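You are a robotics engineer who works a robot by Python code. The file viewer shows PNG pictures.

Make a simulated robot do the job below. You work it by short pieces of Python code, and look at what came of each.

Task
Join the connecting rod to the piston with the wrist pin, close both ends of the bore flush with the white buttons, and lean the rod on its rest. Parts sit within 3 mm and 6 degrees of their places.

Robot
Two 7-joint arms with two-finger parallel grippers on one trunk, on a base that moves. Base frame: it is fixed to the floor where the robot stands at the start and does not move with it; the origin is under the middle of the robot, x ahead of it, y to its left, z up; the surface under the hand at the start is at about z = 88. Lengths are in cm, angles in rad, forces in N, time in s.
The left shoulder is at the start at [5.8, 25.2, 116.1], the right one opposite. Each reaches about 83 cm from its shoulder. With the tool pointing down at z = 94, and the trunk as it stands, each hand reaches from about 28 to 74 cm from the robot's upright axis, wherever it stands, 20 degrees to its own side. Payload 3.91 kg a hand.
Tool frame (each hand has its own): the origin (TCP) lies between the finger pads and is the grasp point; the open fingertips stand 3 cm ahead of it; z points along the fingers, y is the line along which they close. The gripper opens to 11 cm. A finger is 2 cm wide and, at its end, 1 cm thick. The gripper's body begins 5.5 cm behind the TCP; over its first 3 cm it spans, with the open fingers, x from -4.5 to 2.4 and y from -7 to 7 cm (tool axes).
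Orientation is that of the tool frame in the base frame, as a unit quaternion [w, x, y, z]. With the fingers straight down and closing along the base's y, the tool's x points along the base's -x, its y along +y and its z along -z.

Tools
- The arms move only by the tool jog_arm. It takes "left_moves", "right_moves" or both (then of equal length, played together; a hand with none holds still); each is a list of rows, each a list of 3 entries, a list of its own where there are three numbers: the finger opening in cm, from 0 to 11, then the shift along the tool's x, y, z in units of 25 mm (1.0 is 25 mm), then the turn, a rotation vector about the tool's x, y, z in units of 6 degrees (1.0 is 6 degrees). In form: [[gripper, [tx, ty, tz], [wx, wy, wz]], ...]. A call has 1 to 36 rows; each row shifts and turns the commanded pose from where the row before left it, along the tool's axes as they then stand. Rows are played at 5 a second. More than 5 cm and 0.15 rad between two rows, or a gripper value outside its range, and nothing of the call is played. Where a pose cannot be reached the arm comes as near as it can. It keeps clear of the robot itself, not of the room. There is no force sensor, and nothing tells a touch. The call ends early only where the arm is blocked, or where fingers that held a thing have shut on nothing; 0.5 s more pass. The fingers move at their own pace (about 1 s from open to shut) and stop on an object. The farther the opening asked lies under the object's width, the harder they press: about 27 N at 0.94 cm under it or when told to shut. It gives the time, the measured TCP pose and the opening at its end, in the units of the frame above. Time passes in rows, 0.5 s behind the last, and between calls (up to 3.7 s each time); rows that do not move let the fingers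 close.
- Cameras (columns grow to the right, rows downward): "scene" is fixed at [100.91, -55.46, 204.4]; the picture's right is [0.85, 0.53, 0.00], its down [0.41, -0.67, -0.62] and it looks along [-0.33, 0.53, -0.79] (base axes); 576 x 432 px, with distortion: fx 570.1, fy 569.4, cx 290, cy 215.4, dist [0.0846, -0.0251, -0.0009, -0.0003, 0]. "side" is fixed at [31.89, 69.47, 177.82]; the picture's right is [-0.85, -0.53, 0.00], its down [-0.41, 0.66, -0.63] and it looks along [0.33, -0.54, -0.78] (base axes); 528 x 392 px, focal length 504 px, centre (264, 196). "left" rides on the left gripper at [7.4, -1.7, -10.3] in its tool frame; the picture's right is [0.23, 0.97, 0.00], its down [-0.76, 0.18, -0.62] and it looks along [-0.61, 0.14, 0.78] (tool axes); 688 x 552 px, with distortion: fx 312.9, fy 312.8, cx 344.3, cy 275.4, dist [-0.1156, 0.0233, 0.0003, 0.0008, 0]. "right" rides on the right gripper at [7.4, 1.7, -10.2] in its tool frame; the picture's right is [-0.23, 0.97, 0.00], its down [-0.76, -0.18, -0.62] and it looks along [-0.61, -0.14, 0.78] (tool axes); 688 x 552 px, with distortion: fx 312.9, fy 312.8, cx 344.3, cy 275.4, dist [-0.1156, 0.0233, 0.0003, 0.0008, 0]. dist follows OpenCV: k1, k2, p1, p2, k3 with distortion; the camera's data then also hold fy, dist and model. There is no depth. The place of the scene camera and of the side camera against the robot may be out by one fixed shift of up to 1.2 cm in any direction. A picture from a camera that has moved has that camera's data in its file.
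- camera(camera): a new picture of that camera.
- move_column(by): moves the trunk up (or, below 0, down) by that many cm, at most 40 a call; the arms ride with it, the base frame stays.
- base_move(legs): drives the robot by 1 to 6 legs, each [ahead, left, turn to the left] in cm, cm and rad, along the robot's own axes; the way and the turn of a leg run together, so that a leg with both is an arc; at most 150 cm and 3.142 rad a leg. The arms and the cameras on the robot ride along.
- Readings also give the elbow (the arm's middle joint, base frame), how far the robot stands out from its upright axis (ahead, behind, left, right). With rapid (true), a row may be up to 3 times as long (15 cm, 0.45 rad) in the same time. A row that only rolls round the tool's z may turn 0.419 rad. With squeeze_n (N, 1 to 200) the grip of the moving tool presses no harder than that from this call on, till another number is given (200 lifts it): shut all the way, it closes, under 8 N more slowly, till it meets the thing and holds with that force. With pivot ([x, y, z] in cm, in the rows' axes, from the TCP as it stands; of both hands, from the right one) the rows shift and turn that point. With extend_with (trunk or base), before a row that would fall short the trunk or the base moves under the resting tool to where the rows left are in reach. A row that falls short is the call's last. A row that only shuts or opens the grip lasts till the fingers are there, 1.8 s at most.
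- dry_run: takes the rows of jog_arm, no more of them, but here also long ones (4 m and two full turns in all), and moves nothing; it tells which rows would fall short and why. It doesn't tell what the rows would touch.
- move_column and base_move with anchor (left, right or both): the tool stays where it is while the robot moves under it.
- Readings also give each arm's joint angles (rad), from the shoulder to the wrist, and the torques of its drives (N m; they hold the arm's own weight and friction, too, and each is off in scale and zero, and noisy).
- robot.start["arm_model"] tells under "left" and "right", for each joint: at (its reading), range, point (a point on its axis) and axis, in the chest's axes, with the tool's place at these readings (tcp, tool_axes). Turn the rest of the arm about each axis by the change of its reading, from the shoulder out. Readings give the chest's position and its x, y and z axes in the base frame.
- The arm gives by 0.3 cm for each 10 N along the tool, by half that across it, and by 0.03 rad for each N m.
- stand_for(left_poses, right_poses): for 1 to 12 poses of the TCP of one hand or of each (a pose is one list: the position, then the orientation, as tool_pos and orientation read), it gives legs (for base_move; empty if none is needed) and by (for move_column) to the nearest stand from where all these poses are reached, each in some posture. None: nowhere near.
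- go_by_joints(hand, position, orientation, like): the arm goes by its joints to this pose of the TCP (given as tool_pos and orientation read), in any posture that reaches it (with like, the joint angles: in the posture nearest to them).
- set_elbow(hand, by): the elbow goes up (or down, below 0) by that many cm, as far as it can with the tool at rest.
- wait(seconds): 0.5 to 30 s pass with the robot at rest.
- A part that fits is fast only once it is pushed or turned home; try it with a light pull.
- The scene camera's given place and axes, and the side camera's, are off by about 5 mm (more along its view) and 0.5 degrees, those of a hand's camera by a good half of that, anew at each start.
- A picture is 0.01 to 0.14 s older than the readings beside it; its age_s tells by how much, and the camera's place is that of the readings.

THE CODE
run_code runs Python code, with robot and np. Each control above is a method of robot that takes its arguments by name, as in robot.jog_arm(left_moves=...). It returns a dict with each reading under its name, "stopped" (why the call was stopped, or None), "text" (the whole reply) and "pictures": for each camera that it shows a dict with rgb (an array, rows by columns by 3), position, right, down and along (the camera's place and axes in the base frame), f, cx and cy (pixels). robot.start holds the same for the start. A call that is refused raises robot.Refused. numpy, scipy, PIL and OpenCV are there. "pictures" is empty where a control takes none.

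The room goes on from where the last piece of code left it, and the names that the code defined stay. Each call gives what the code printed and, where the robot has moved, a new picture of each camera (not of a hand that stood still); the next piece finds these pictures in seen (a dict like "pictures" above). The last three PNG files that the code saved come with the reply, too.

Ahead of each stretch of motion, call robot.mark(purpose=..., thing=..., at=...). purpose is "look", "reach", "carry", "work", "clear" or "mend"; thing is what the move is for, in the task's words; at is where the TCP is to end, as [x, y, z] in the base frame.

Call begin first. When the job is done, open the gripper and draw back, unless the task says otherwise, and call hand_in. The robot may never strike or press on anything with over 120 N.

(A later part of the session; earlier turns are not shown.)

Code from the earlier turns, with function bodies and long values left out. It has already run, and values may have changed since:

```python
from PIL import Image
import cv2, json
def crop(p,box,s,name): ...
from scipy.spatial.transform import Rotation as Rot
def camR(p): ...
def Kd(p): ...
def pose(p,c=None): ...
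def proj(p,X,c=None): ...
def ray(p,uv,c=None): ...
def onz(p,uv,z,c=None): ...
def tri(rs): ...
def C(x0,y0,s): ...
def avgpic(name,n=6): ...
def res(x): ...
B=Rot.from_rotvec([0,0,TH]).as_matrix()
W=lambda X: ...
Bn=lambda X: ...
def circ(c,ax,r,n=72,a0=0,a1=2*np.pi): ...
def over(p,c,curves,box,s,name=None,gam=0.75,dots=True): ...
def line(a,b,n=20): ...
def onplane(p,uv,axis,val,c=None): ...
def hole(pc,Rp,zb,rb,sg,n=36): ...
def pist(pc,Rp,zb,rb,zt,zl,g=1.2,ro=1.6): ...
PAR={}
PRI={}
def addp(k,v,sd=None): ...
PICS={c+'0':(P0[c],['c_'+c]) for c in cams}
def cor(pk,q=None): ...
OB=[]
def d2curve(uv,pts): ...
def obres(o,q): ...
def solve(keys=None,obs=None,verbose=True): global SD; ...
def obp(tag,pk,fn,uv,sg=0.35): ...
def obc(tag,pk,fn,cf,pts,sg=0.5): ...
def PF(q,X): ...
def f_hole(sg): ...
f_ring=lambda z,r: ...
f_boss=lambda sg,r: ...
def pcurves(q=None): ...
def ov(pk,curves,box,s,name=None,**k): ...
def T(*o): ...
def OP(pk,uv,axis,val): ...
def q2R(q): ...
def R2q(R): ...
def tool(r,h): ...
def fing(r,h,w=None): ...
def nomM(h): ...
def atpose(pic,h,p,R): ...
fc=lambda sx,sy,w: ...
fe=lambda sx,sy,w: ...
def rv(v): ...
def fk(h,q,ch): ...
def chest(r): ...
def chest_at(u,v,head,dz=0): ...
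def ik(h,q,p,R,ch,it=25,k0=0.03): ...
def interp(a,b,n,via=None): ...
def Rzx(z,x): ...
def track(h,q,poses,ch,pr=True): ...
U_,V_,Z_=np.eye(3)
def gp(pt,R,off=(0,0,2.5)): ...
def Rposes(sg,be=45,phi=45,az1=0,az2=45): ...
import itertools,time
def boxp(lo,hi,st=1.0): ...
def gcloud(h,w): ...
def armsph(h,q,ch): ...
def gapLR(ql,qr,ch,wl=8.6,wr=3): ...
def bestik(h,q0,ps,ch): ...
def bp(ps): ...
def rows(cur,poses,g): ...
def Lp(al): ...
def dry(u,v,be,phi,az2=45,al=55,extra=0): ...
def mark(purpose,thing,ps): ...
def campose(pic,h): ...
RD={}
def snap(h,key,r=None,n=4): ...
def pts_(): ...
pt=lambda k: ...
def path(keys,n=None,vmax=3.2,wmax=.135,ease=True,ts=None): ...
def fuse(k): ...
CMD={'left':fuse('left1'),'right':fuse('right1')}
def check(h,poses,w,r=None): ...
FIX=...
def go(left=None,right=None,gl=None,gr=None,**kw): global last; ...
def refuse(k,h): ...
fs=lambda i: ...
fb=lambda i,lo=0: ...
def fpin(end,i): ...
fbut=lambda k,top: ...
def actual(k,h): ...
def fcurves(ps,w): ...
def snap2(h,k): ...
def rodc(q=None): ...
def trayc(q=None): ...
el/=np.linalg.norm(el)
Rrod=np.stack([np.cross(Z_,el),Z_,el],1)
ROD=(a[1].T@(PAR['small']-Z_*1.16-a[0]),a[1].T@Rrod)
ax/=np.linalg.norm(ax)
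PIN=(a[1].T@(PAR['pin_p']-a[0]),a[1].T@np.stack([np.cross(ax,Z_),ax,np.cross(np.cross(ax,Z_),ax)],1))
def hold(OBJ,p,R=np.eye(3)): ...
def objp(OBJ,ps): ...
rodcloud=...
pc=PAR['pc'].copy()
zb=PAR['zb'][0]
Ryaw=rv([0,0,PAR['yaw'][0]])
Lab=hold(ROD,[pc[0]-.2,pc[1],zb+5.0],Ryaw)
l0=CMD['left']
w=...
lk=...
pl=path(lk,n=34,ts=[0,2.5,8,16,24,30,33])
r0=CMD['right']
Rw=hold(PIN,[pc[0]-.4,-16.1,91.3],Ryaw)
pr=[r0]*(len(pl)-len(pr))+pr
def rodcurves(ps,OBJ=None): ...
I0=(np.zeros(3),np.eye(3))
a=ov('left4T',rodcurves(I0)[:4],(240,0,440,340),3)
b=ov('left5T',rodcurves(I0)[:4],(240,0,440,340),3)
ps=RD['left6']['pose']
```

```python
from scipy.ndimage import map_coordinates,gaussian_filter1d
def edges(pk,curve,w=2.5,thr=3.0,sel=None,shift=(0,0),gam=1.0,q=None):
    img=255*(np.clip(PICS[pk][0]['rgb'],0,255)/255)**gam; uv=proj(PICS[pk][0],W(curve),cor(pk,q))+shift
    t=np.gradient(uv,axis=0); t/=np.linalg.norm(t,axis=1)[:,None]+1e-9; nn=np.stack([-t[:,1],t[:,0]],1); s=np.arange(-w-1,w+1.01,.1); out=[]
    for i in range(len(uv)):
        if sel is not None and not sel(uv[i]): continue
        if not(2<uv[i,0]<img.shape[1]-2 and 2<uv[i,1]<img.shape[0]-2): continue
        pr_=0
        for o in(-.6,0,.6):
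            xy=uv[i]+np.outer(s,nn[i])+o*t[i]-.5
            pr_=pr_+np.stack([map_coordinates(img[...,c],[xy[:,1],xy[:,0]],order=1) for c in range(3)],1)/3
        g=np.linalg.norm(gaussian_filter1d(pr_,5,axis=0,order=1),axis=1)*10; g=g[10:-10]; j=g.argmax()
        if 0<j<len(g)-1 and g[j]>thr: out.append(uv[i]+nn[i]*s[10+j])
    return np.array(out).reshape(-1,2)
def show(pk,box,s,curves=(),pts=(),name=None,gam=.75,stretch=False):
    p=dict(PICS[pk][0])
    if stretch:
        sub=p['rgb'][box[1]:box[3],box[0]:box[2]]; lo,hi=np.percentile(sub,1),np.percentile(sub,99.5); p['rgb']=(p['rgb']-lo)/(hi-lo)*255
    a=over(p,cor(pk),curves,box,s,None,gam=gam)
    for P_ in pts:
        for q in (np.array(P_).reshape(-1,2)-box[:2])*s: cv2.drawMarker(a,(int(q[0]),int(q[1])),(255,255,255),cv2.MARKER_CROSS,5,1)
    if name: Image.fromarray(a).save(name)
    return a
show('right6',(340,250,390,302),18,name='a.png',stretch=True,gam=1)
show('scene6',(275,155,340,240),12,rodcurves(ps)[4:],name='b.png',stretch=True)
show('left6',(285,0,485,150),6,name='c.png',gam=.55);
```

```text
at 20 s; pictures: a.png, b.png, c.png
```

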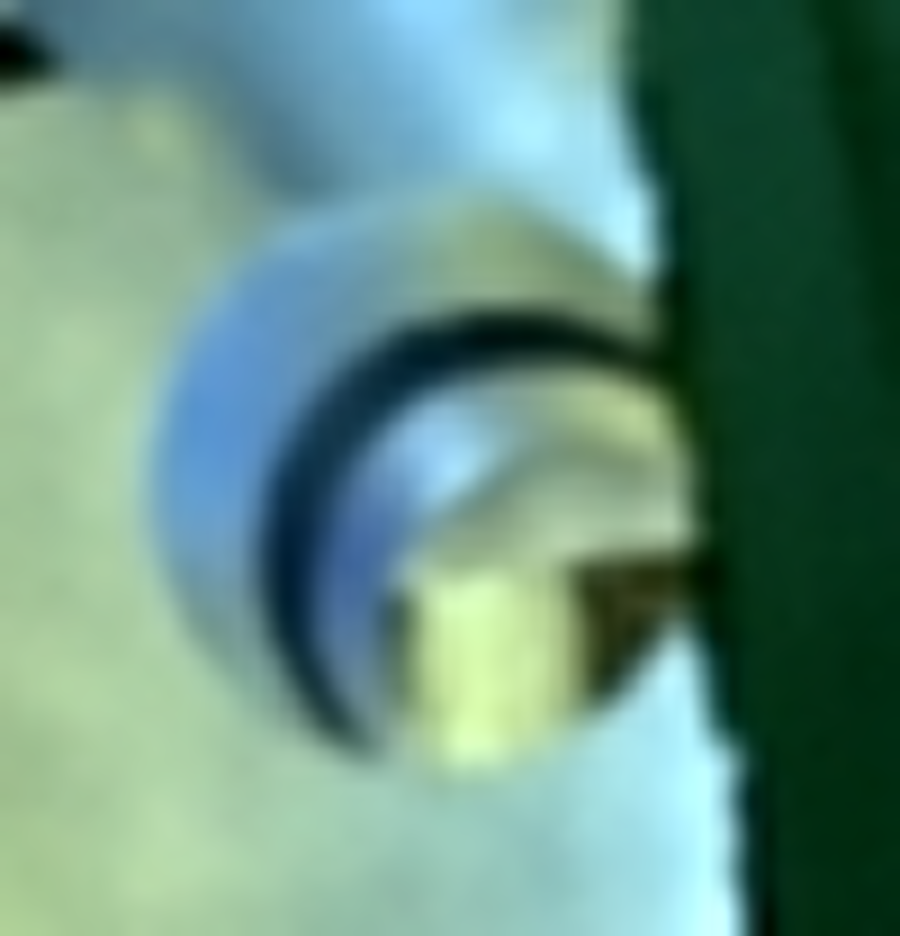

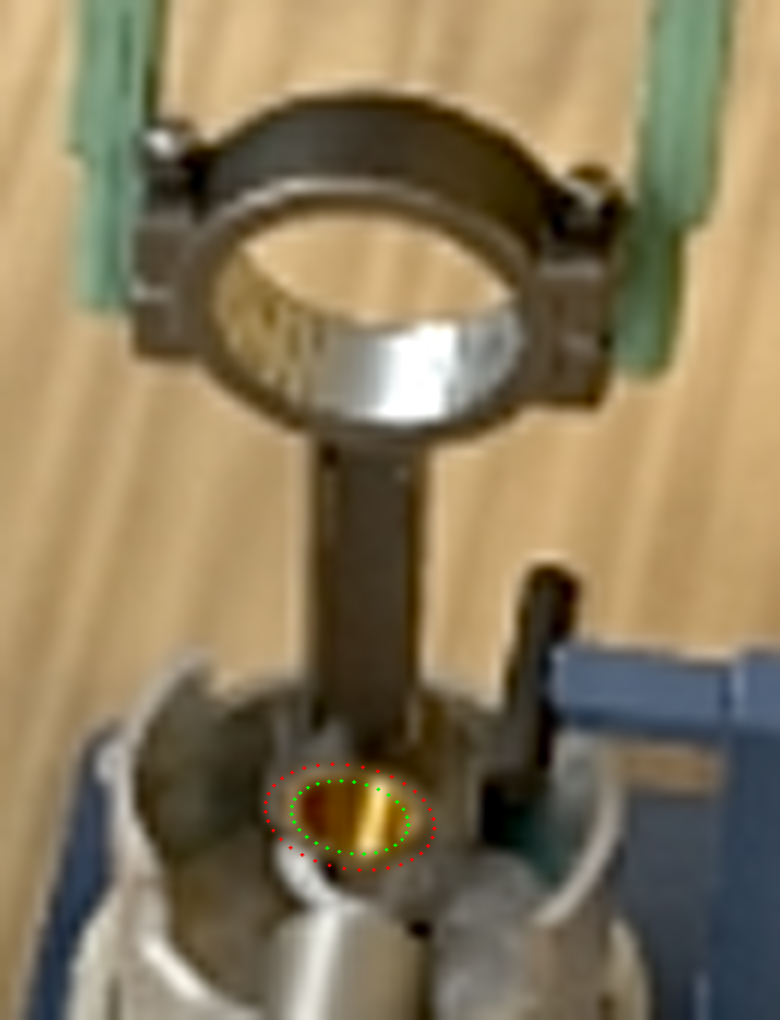

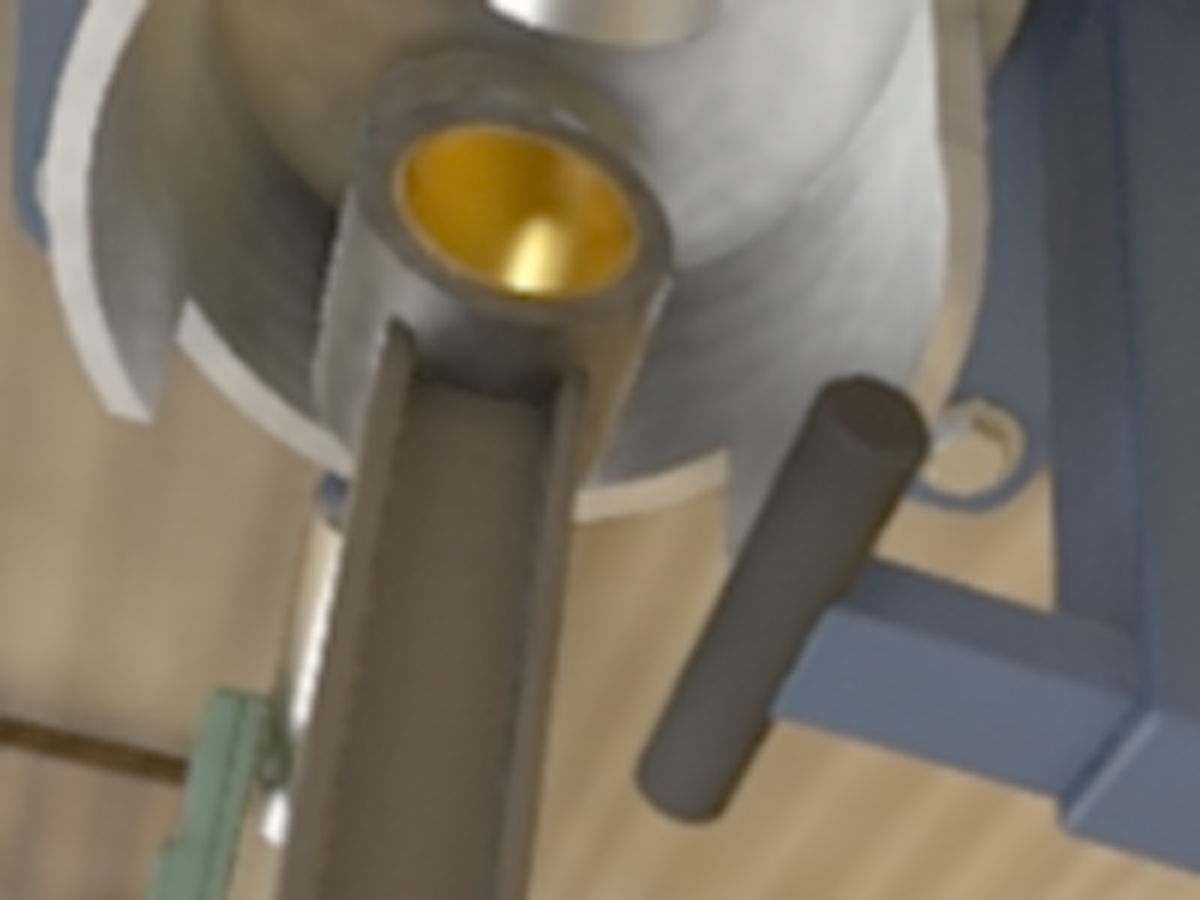

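```python
A_=C(340,250,18);B_=C(275,155,12);C_=C(285,0,6);D_=C(200,170,5)
obc('hole-','right6',f_hole(-1),A_,[(142,470),(165,340),(230,250),(160,580),(370,765),(470,780),(570,740),(640,680),(680,620)],.4)
obc('bi-','right6',f_boss(-1,'rb'),A_,[(258,560),(290,440),(380,345),(500,310),(620,338),(280,670),(330,742)],.4)
obc('bi+','right6',f_boss(1,'rb'),A_,[(312,590),(345,470),(420,390),(530,362),(640,383),(340,700)],.4)
obp('b_nm','right6',pt('b_nm'),D_(1166,189),.6)
obc('low','right6',f_ring('zl','Rp'),D_,[(740,703),(840,689)],1.0)
obc('top','left6',f_ring('zt','Rp'),C_,[(88,10),(62,80),(48,250),(65,325),(100,400),(989,220),(975,320),(950,390)],.5)
obc('low','left6',f_ring('zl','Rp'),C_,[(182,350),(240,412),(310,462),(590,522),(650,510),(715,487)],.5)
addp('Ri',4.62,.2)
obc('topi','left6',f_ring('zt','Ri'),C_,[(135,10),(103,90),(90,190),(98,280),(125,365),(947,230),(935,320),(912,385)],.5)
obc('lowi','left6',f_ring('zl','Ri'),C_,[(197,312),(250,372),(330,432),(600,487),(660,474),(715,454)],.5)
obc('bo+','left6',f_boss(1,'ro'),C_,[(500,12),(550,33),(620,47),(680,41),(715,22)],.4)
addp('rod',np.zeros(6),[.1,.05,.1,.01,.005,.01]); addp('rL',[14.518,1.16],[.05,.02])
def act(q,k,h):
    R,t=pose(PICS[k][0],q['n_'+k]); t0_,M=nomM(h); Rt=(R@B).T@M; return Bn(t)-Rt@t0_,Rt
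ROD0=ROD
def rodT(q): return ROD0[0]+ROD0[1]@q['rod'][:3],ROD0[1]@rv(q['rod'][3:])
def frod(k,side,i):
    def f(q):
        p,R=rodT(q) if k is None else objp(rodT(q),act(q,k,'left'))
        return circ([0,side*q['rL'][1],q['rL'][0]*(i>1)],V_,q['rr'][i],73)@R.T+p
    return f
ID=lambda u,v:(u,v)
E=[]
for pk in ['left5T','left6T']:
  for side,i,sel in [(1,1,lambda p:p[1]<48),(-1,2,lambda p:p[1]<262),(1,3,lambda p:p[1]<205 and(p[0]<322 or p[0]>374)),(1,2,lambda p:p[1]>300 or p[1]<240)]:
    if pk=='left6T' and i==1: continue
    e=edges(pk,frod(None,side,i)(PAR)[::2],sel=sel,w=2.5); obc('rod%d'%i,pk,frod(None,side,i),ID,e,.6); E.append(e)
obc('eye','left6T',lambda q:circ([0,q['rL'][1],0],V_,1.28,73)@rodT(q)[1].T+rodT(q)[0],C_,[(394,185),(420,137),(480,122),(570,147),(640,225),(620,280),(540,300),(450,268)],.5)
obc('seye','scene6',frod('left6',-1,0),B_,[(297,805),(325,775),(370,772),(412,805),(400,850),(360,858),(315,838)],.4)
obc('sbi','scene6',frod('left6',-1,2),B_,[(210,295),(250,235),(340,207),(440,225),(510,290),(522,345),(480,400),(400,424),(300,405),(235,360)],.4)
obc('sbo','scene6',frod('left6',1,3),B_,[(240,135),(310,97),(380,92),(470,120),(535,175)],.4)
obc('sbi2','scene6',frod('left6',1,2),B_,[(270,280),(330,320),(390,327)],.4)
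t0=time.time()
solve(verbose=['c_left','c_right','n_left6','n_right6','pc','zb','yaw','g','rb','ro','Rp','rr','rod','rL'])
print(time.time()-t0)
for o in OB[-22:]: print(o[0],o[1],np.round(obres(o,PAR),1))
ROD=rodT(PAR); o=objp(ROD,act(PAR,'left6','left')); print('rod rel',o[0]-[*PAR['pc'],PAR['zb'][0]],Rot.from_matrix(o[1]).as_rotvec())
a=act(PAR,'left6','left');print(a[0]-CMD['left'][0],Rot.from_matrix(a[1]@CMD['left'][1].T).as_rotvec())
```

```text
rms 0.7571061789813516
c_left [ 0.183 -0.074 -0.171  0.003 -0.004  0.002] +- [0.017 0.03  0.048 0.001 0.001 0.001]
c_right [-0.133  0.117  0.055  0.007  0.002 -0.008] +- [0.018 0.03  0.048 0.001 0.001 0.001]
n_left6 [ 0.04  -0.036  0.049  0.001 -0.    -0.002] +- [0.053 0.058 0.055 0.002 0.002 0.002]
n_right6 [-0.002  0.017  0.011  0.001 -0.     0.   ] +- [0.052 0.054 0.072 0.002 0.002 0.002]
pc [61.983 -7.583] +- [0.037 0.042]
zb [93.035] +- [0.051]
yaw [0.007] +- [0.004]
g [1.249] +- [0.016]
rb [1.196] +- [0.009]
ro [1.88] +- [0.023]
Rp [5.044] +- [0.011]
rr [1.164 1.687 2.775 3.542 2.273] +- [0.009 0.008 0.009 0.013 0.031]
rod [-0.038 -0.004  0.116 -0.002 -0.    -0.003] +- [0.017 0.037 0.046 0.003 0.001 0.004]
rL [14.472  1.157] +- [0.04  0.011]
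26.636568307876587
hole- right6 [-0.1  0.6  0.9 -0.3 -0.2  0.5  0.3  0.1 -0.1]
bi- right6 [ 0.3  0.4  0.3  0.2  0.2  0.  -0.1]
bi+ right6 [-0.1 -0.3 -0.6 -0.2 -0.2  0. ]
b_nm right6 [ 0.1 -0.3]
low right6 [0.4 0.7]
top left6 [-0.4 -0.3  0.5  0.7  0.5  0.   0.   0.1]
low left6 [ 0.4  0.6  0.7  0.5  0.2 -0.1]
topi left6 [ 0.8  0.3 -0.4 -0.4 -0.2  0.5  0.5  0.5]
lowi left6 [-0.1 -0.5 -0.6 -0.4 -0.4 -0.2]
bo+ left6 [ 0.1  0.  -0.  -0.2 -0.1]
rod1 left5T [-0.1 -0.1 -0.1  0.1  0.1 -0.   0.1  0.1  0.  -0.1  0.2  0.  -0.1  0.1 -0.1 -0.  -0.2 -0.  -0.1  0.3  1.3 -0.   0.2  0.1  0.1  0.1  0.3 -0.  -0.1]
rod2 left5T [-0.6 -0.5 -0.5 -0.4 -0.4 -0.3 -0.5 -0.3 -0.4 -0.4 -0.2 -0.5 -0.3 -0.6  0.5  0.2]
rod3 left5T [0.2 0.1 0.3 0.1 0.5 0.3]
rod2 left5T [ 0.6  0.8  0.8  0.8  0.9  1.2 -1.  -0.7 -0.6 -0.4 -0.2 -1.  -0.   0.4 -0.2 -0.2 -0.1 -0.2 -0.3 -0.1 -0.2]
rod2 left6T [-0.6  0.2  0.   0.3  0.5  0.6  0.6  0.6  0.3  0.3  0.1  0.   0.4  0.3  0.1  0.1]
rod3 left6T [-0.3 -0.2  2.4 -0.9  0.2]
rod2 left6T [-0.3 -0.   0.  -0.1  0.  -0.1 -0.4 -0.4 -0.5 -0.4 -0.2  0.   0.2 -0.3  0.2  0.4  0.   0.1  0.1 -0.1 -0. ]
eye left6T [0.2 0.6 0.7 0.5 0.7 0.4 0.7 0.5]
seye scene6 [ 0.3 -0.3 -0.8 -0.5 -0.6 -0.5  0.1]
sbi scene6 [-0.5 -0.4 -0.6 -0.8 -0.3 -0.2  0.1  0.   0.  -0.2]
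sbo scene6 [0.7 0.1 0.  0.4 1.1]
sbi2 scene6 [ 0.1 -0.2  0.3]
rod rel [-0.15   0.022  4.892] [-0.002  0.001  0.007]
[ 0.109  0.035 -0.237] [-0.001  0.001  0.004]
at 20 s; pictures: none, as the robot has not moved
```

```python
CMD['left']=act(PAR,'left6','left')
pc=PAR['pc'].copy(); zb=PAR['zb'][0]; Ryaw=rv([0,0,PAR['yaw'][0]])
Lf=hold(ROD,[*pc,zb],Ryaw)
pl=[hold(ROD,[*pc,zb+d],Ryaw) for d in (4.5,4.0,3.5,2.9,2.0,1.1,0.4,0)]
mark('carry','connecting rod',Lf)
r=go(pl,None)
snap2('left','left7');snap2('right','right7');snap('scene','scene7')
ps=RD['left7']['pose']
show('right7',(340,250,390,302),18,[f_hole(-1)(PAR),f_boss(-1,'rb')(PAR),f_boss(1,'rb')(PAR)],name='a.png',stretch=True,gam=1)
show('scene7',(275,170,340,255),12,[frod('left7',-1,2)(PAR),frod('left7',1,3)(PAR),frod('left7',-1,1)(PAR)[::2]],name='b.png',stretch=True)
show('left7',(270,0,490,165),5,pcurves()[:2]+[frod('left7',1,1)(PAR)]+pcurves()[4:],name='c.png',gam=.55);
```

```text
t 22.2 stopped None chest [12.78, 20.74, 116.88] [-42.2, 9.2]
left w 8.79 read-cmd [-0.042  0.071  0.054] [-0.003  0.003 -0.002] fk-cmd [-0.085  0.065 -0.001] [-0.001  0.003 -0.002] 
   q [2.04, 0.417, -1.393, 1.765, 1.538, -1.152, 0.197] tau [14.48, 0.86, 10.09, -0.51, -0.3, 1.51, -0.03]
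right w 2.26 read-cmd [ 0.097 -0.156  0.047] [-0.002 -0.008  0.001] fk-cmd [ 0.083 -0.106 -0.141] [-0.003 -0.008  0.004] 
   q [2.04, 0.613, -1.984, 1.126, -0.541, 1.276, 1.374] tau [19.02, -1.36, 8.53, -2.25, 0.78, 0.03, -0.08]
left7 read [ 61.935  -5.858 108.35 ] cam-read [-0.054 -0.213  0.183] [0.    0.002 0.003] fk-read [-0.042 -0.006 -0.055] [0.002 0.001 0.   ]
right7 read [ 61.703 -23.172  93.4  ] cam-read [0.019 0.062 0.041] [0.001 0.002 0.001] fk-read [-0.014  0.05  -0.188] [-0.001  0.     0.003]
at 22 s; pictures: scene, left, side, a.png, b.png, c.png
```

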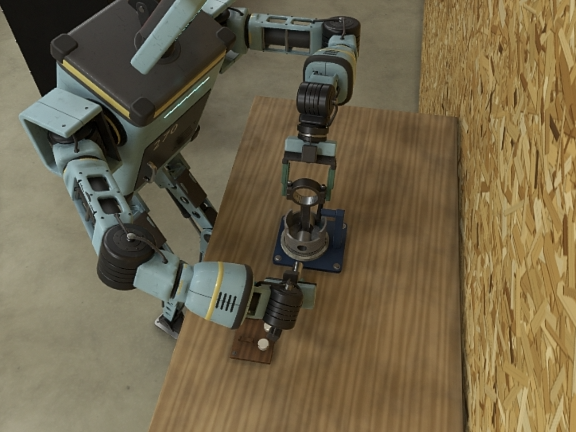

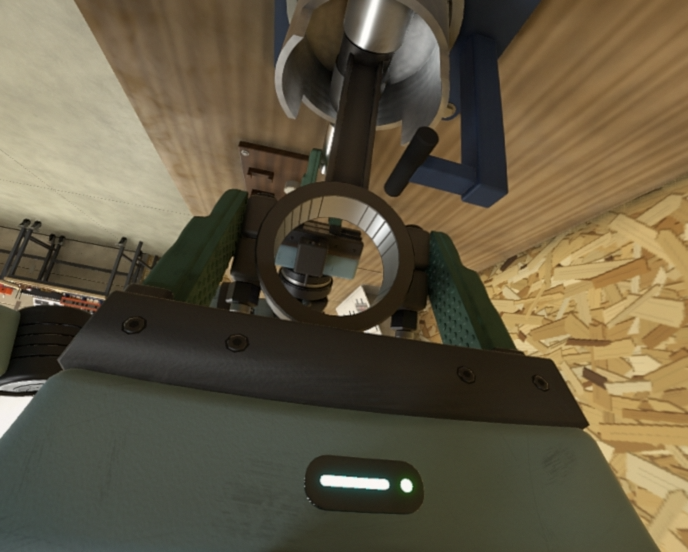

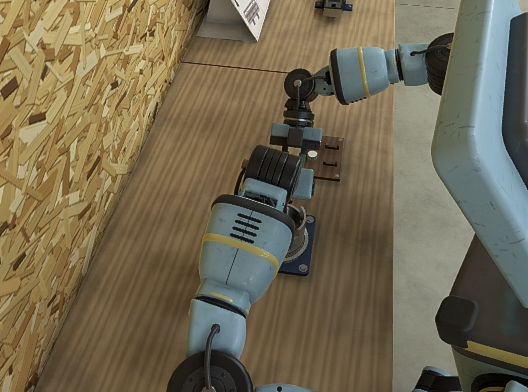

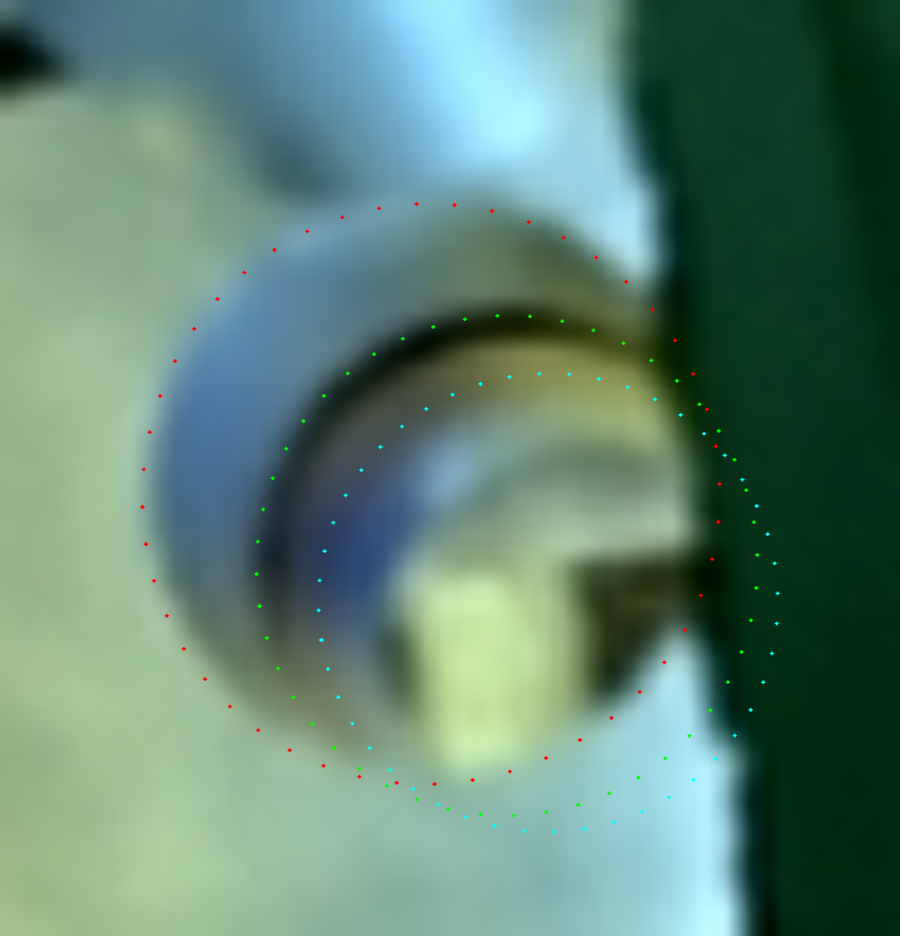

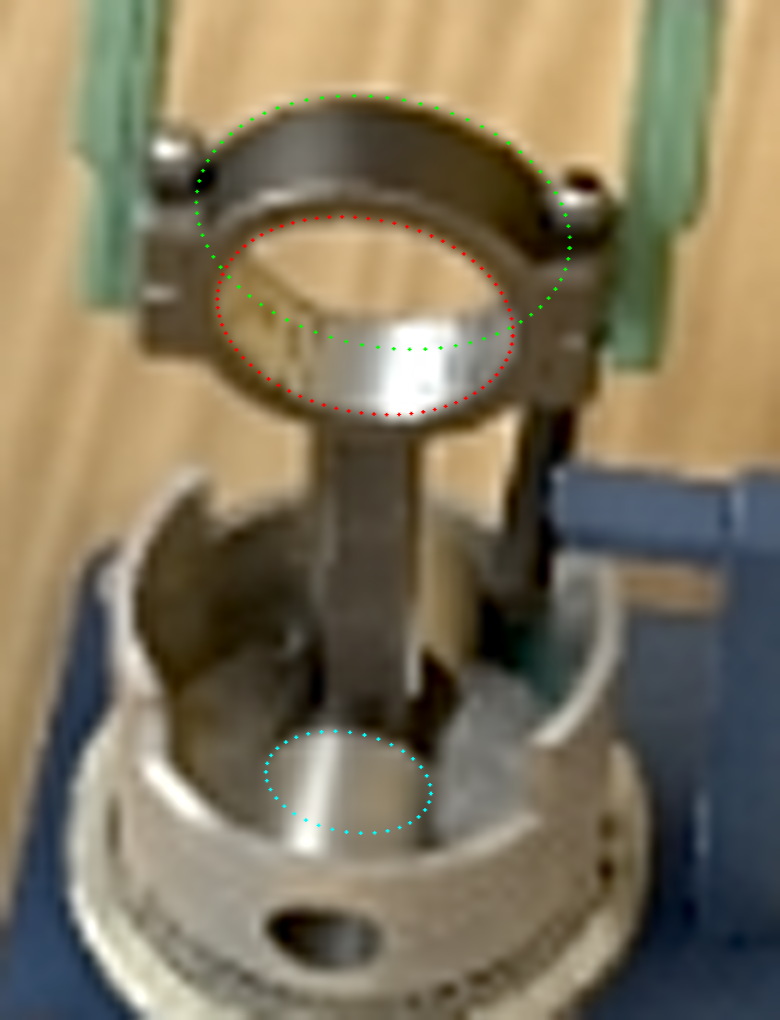

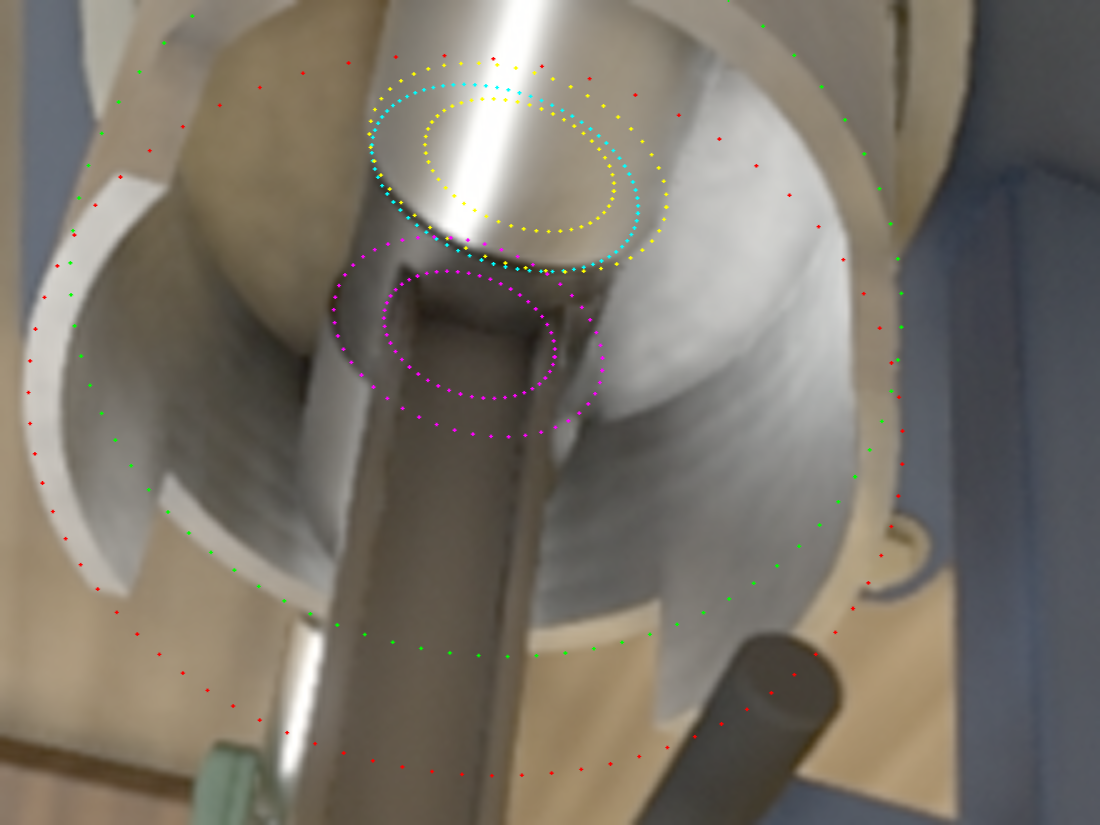

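```python
n0=len(OB)
A_=C(340,250,18);C_=C(270,0,5)
E=[]
for z,rk,sel in [('zt','Rp',lambda p:(p[0]<292 and 45<p[1]<116) or(p[0]>440 and 70<p[1]<100)),('zt','Ri',lambda p:(p[0]<300 and 42<p[1]<112) or(p[0]>428 and 70<p[1]<120)),('zl','Rp',lambda p:(304<p[0]<328 or 380<p[0]<398) and p[1]>95),('zl','Ri',lambda p:((306<p[0]<330 or 380<p[0]<398) and p[1]>95) or(p[0]>412 and p[1]<45))]:
    e=edges('left7',f_ring(z,rk)(PAR)[::2],sel=sel); obc(z+rk,'left7',f_ring(z,rk),ID,e,.6); E.append(e)
obc('bo+','left7',f_boss(1,'ro'),C_,[(385,185),(420,220),(460,241),(520,260),(580,265)],.4)
obc('hole-','right7',f_hole(-1),A_,[(142,465),(165,335),(230,247),(160,580),(235,690),(470,777),(570,735),(640,677),(680,615)],.4)
obc('bi-','right7',f_boss(-1,'rb'),A_,[(255,560),(288,435),(380,338),(500,303),(620,333)],.4)
solve(['n_left7','n_right7'],OB[n0:])
o=objp(ROD,act(PAR,'left7','left')); print('rod rel by left cam',o[0]-[*PAR['pc'],PAR['zb'][0]],Rot.from_matrix(o[1]).as_rotvec())
addp('eyeoff',[0,0],1.)
for rad in (1.165,1.2):
    fe_=lambda s_:(lambda q:PF(q,circ([q['eyeoff'][0],s_*1.15,q['zb'][0]+q['eyeoff'][1]],V_,rad,49)))
    tmp=[('e','right7',fe_(-1),np.array([A_(*p) for p in [(290,570),(320,455),(400,375),(510,343),(620,362)]]),.4,'c'),('e','right7',fe_(1),np.array([A_(*p) for p in [(450,425),(540,405),(640,425)]]),.6,'c')]
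    solve(['eyeoff'],tmp)
PAR.pop('eyeoff');PRI.pop('eyeoff')
a=show('right6',(340,250,390,302),12,stretch=True,gam=1);b=show('right7',(340,250,390,302),12,stretch=True,gam=1)
Image.fromarray(np.hstack([a,b])).save('a.png')
def pincurves(ps,OBJ=None):
    p,R=objp(OBJ or PIN,ps); r_=PAR['pr']
    return [c@R.T+p for c in [circ([0,-r_[3],0],V_,r_[0],37),circ([0,-r_[3]+r_[2],0],V_,r_[1],49),circ([0,-r_[2],0],V_,r_[1],49)]]
a=show('right4T',(305,172,385,275),7,pincurves(I0),stretch=True);b=show('right7T',(305,172,385,275),7,pincurves(I0),stretch=True)
Image.fromarray(np.hstack([a,b])).save('b.png')
for k in ['right3T','right4T','right6T','right7T']:
    e=edges(k,pincurves(I0)[0],thr=2); print(k,len(e),cv2.fitEllipse(e.astype(np.float32)))
```

```text
rms 0.8128465138917322
n_left7 [ 0.034 -0.035  0.042  0.002 -0.    -0.001] +- [0.037 0.042 0.026 0.002 0.002 0.002]
n_right7 [ 0.01   0.046  0.019  0.     0.    -0.   ] +- [0.042 0.045 0.077 0.002 0.002 0.002]
rod rel by left cam [-0.068 -0.085  0.074] [-0.003  0.002  0.006]
rms 0.5003212345807805
eyeoff [-0.068  0.169] +- [0.028 0.019]
rms 0.5875496830248569
eyeoff [-0.081  0.21 ] +- [0.03  0.019]
right3T 37 ((337.2593688964844, 206.54515075683594), (34.92757034301758, 37.04832458496094), 53.15459442138672)
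right4T 37 ((338.1444396972656, 206.07713317871094), (34.9841194152832, 37.000465393066406), 54.193504333496094)
right6T 37 ((338.0699768066406, 206.15811157226562), (34.86455154418945, 36.9638786315918), 52.90993881225586)
right7T 37 ((338.08538818359375, 206.1669158935547), (34.86791229248047, 36.91942596435547), 52.8579216003418)
at 22 s; pictures: a.png, b.png
```

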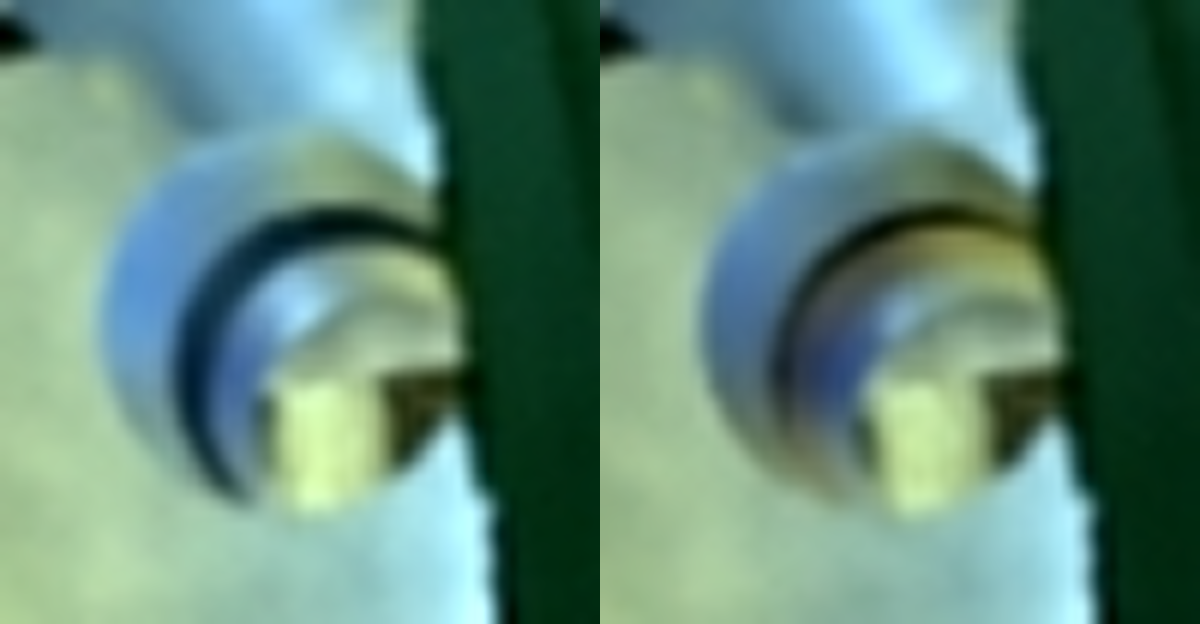

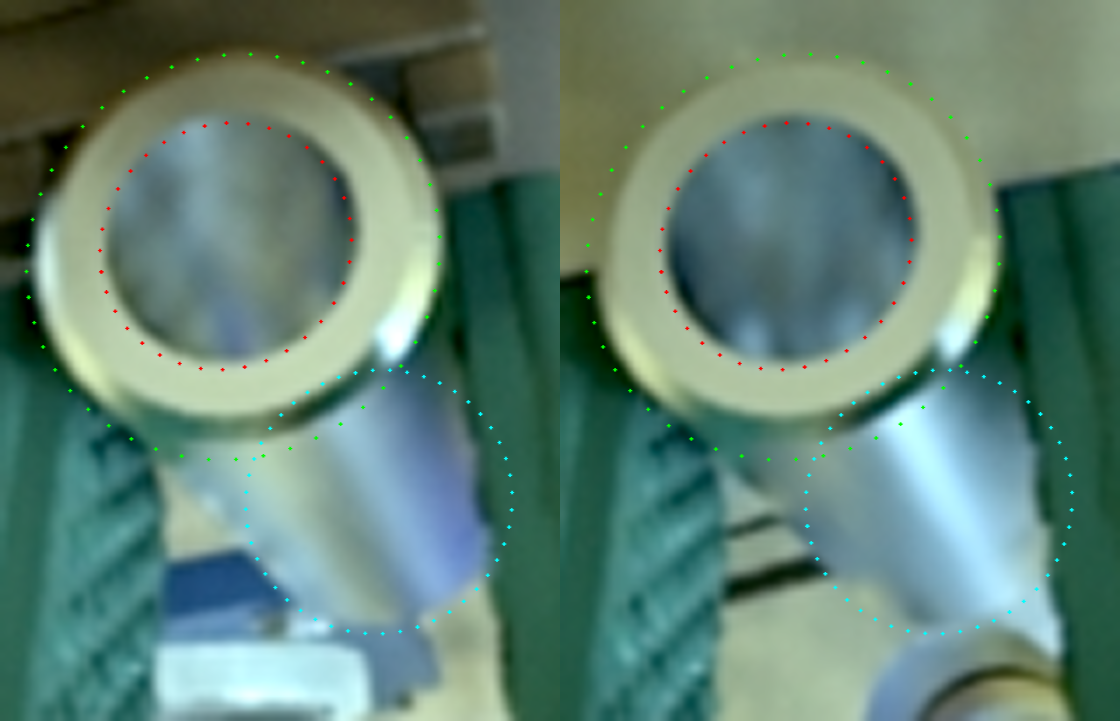

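```python
Lf=(CMD['left'][0]+[.07,.04,-.14],CMD['left'][1])
mark('carry','connecting rod',Lf)
r=go([Lf],None)
snap2('left','left8');snap2('right','right8')
a=show('right7',(340,250,390,302),12,stretch=True,gam=1);b=show('right8',(340,250,390,302),12,stretch=True,gam=1)
Image.fromarray(np.hstack([a,b])).save('a.png')
PIN0=PIN; addp('pinh',np.zeros(6),[.2,.1,.2,.006,.001,.01])
def pinT(q): return PIN0[0]+PIN0[1]@q['pinh'][:3],PIN0[1]@rv(q['pinh'][3:])
F_=C(305-80,172,7)
tmp=[('p','right7T',lambda q:pincurves(I0,pinT(q))[0],edges('right7T',pincurves(I0)[0],thr=2),.4,'c'),
     ('p','right7T',lambda q:pincurves(I0,pinT(q))[2],np.array([F_(925,626),F_(822,555),(305+375/7,172+625/7),(305+430/7,172+608/7),(305+465/7,172+583/7)])[:3],.5,'c')]
solve(['pinh'],tmp); print([obres(o,PAR).round(1) for o in tmp]); PIN=pinT(PAR); print(PIN)
show('right8T',(305,172,385,275),9,pincurves(I0),stretch=True,name='b.png');
```

```text
t 22.7 stopped None chest [12.78, 20.74, 116.88] [-42.2, 9.2]
left w 8.79 read-cmd [0.007 0.058 0.184] [-0.003  0.003 -0.002] fk-cmd [-0.064  0.059  0.032] [-0.002  0.003 -0.002] 
   q [2.037, 0.419, -1.393, 1.765, 1.536, -1.15, 0.194] tau [14.68, 0.89, 10.23, -0.79, -0.17, 1.45, -0.06]
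right w 2.26 read-cmd [ 0.097 -0.156  0.057] [-0.002 -0.008  0.001] fk-cmd [ 0.083 -0.106 -0.141] [-0.003 -0.007  0.003] 
   q [2.04, 0.613, -1.984, 1.126, -0.541, 1.276, 1.375] tau [18.87, -0.72, 8.3, -2.21, 0.77, 0.01, -0.08]
left8 read [ 62.054  -5.831 108.34 ] cam-read [-0.042 -0.005 -0.085] [-0.001  0.001  0.003] fk-read [-0.07   0.001 -0.152] [0.001 0.    0.   ]
right8 read [ 61.703 -23.172  93.41 ] cam-read [0.022 0.071 0.039] [0.    0.002 0.001] fk-read [-0.014  0.05  -0.198] [-0.001  0.001  0.002]
rms 0.28903381044511745
pinh [-0.054 -0.1   -0.036 -0.005  0.    -0.   ] +- [0.033 0.04  0.027 0.003 0.001 0.004]
[array([ 0.1,  0. , -0.1, -0. , -0. ,  0. , -0.1, -0.1, -0.1, -0.2, -0.1,  0.1, -0.1, -0. ,  0.1,  0.1, -0. ,  0.1,  0. , -0.1, -0.1, -0.1,  0. ,
        0. , -0.2,  0. ,  0. , -0.1,  0.1, -0.1, -0.3, -0.1,  0. ,  0.1,  0.1,  0.1, -0. ]), array([-0. ,  0. ,  0.2])]
(array([-3.357,  0.048,  6.289]), array([[ 0.004, -0.705, -0.709],
       [-1.   , -0.001, -0.006],
       [ 0.004,  0.709, -0.705]]))
at 23 s; pictures: scene, side, a.png, b.png
```

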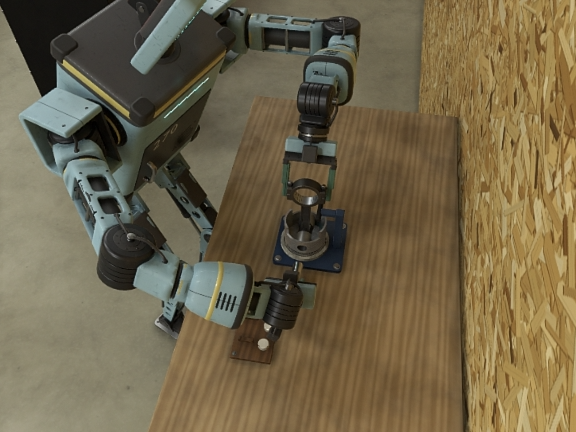

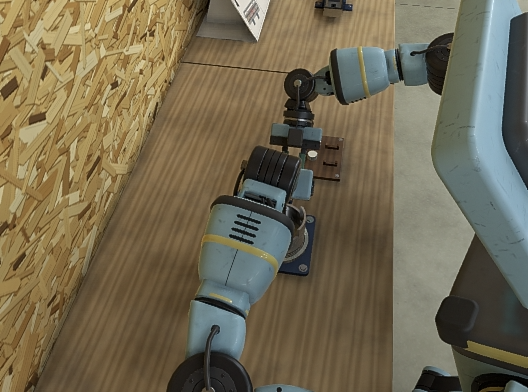

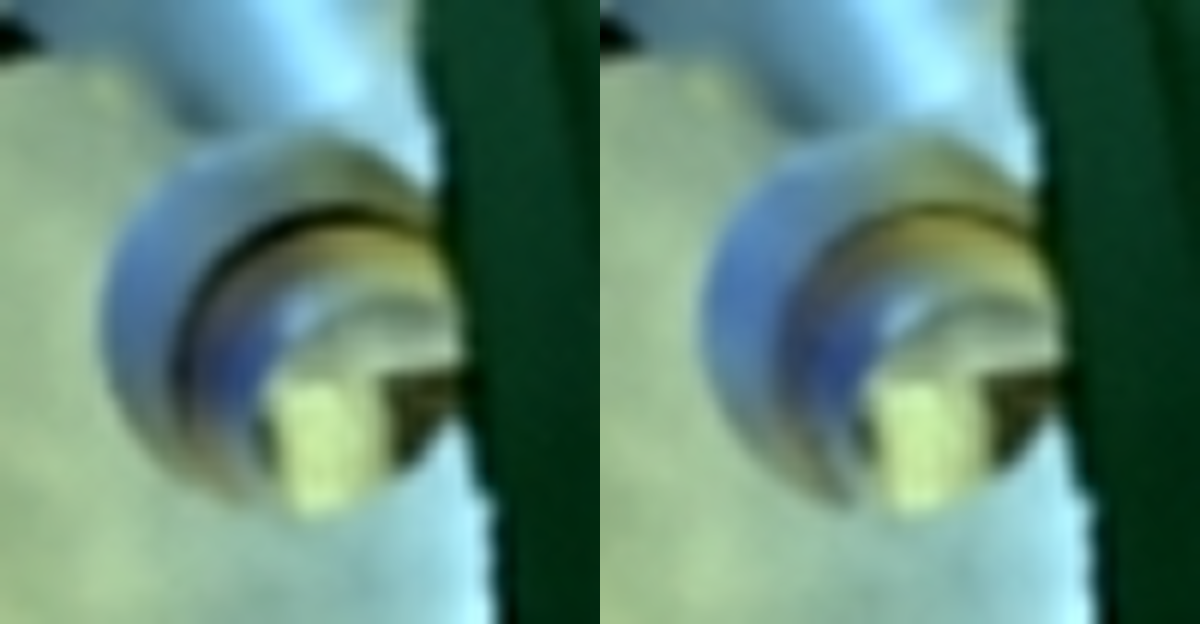

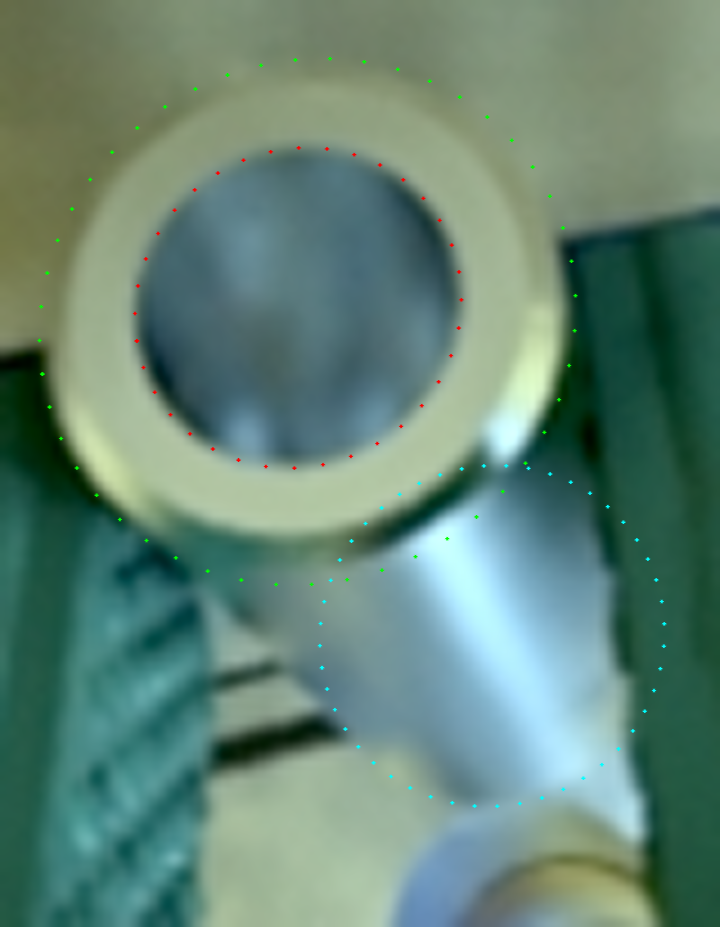

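```python
PAR['pr'][1]=1.167
solve(['pinh'],tmp); PIN=pinT(PAR)
n0=len(OB)
obc('hole-','right8',f_hole(-1),A_,[(142,465),(165,335),(230,247),(160,580),(235,690),(470,777),(570,735),(640,677),(680,615)],.4)
obc('bi-','right8',f_boss(-1,'rb'),A_,[(255,560),(288,435),(380,338),(500,303),(620,333)],.4)
obp('b_nm','right8',pt('b_nm'),D_(1166,188),.6)
solve(['n_right8'],OB[n0:])
a=act(PAR,'right8','right'); o=objp(PIN,a); print(a[0]-CMD['right'][0],'pin',o[0]-[*pc,zb],Rot.from_matrix(o[1]).as_rotvec())
CMD['right']=a
Rp=5.02
def bore(s,du=0,dz=0): return np.array([*pc,zb])+Ryaw@[du,s,dz]
pr=path([a,hold(PIN,bore(-Rp-1.8,0,-.25),Ryaw),hold(PIN,bore(-Rp-.4),Ryaw)],n=6,ts=[0,3.5,6])
mark('carry','wrist pin',pr[-1])
r=go(None,pr)
snap2('right','right9');snap('scene','scene9')
show('right9',(200,130,460,320),5,[f_hole(-1)(PAR),f_ring('zl','Rp')(PAR),pts_(),pincurves(RD['right9']['pose'])[2]],name='a.png',stretch=True)
show('scene9',(275,215,335,280),14,[f_hole(-1)(PAR),pincurves(RD['right9']['pose'])[2]],name='b.png',stretch=True);
```

```text
rms 0.2698857875506089
pinh [-0.03  -0.106 -0.01  -0.002  0.    -0.003] +- [0.033 0.04  0.026 0.003 0.001 0.004]
rms 0.6789794644077298
n_right8 [ 0.011  0.038  0.003  0.    -0.     0.   ] +- [0.042 0.044 0.066 0.002 0.002 0.002]
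[ 0.097 -0.105  0.048] pin [-0.339 -8.732 -1.708] [-0.004 -0.007  0.005]
t 24.2 stopped None chest [12.78, 20.74, 116.88] [-42.2, 9.2]
left w 8.79 read-cmd [-0.002  0.062  0.194] [-0.003  0.003 -0.002] fk-cmd [0.028 0.049 0.126] [-0.003  0.001 -0.   ] 
   q [2.039, 0.419, -1.393, 1.763, 1.536, -1.15, 0.194] tau [14.74, 0.43, 9.98, -0.72, -0.27, 1.48, -0.03]
right w 2.26 read-cmd [-0.191  0.117 -0.093] [-0.001  0.002 -0.002] fk-cmd [-0.095 -0.051 -0.098] [ 0.001  0.003 -0.003] 
   q [2.077, 0.599, -1.977, 1.211, -0.541, 1.229, 1.463] tau [18.15, -1.56, 8.77, -2.47, 0.76, -0.07, -0.03]
right9 read [ 61.919 -19.7    94.99 ] cam-read [ 0.112 -0.046  0.148] [ 0.005  0.001 -0.003] fk-read [ 0.096 -0.168 -0.005] [ 0.002  0.001 -0.001]
at 24 s; pictures: scene, right, side, a.png, b.png
```

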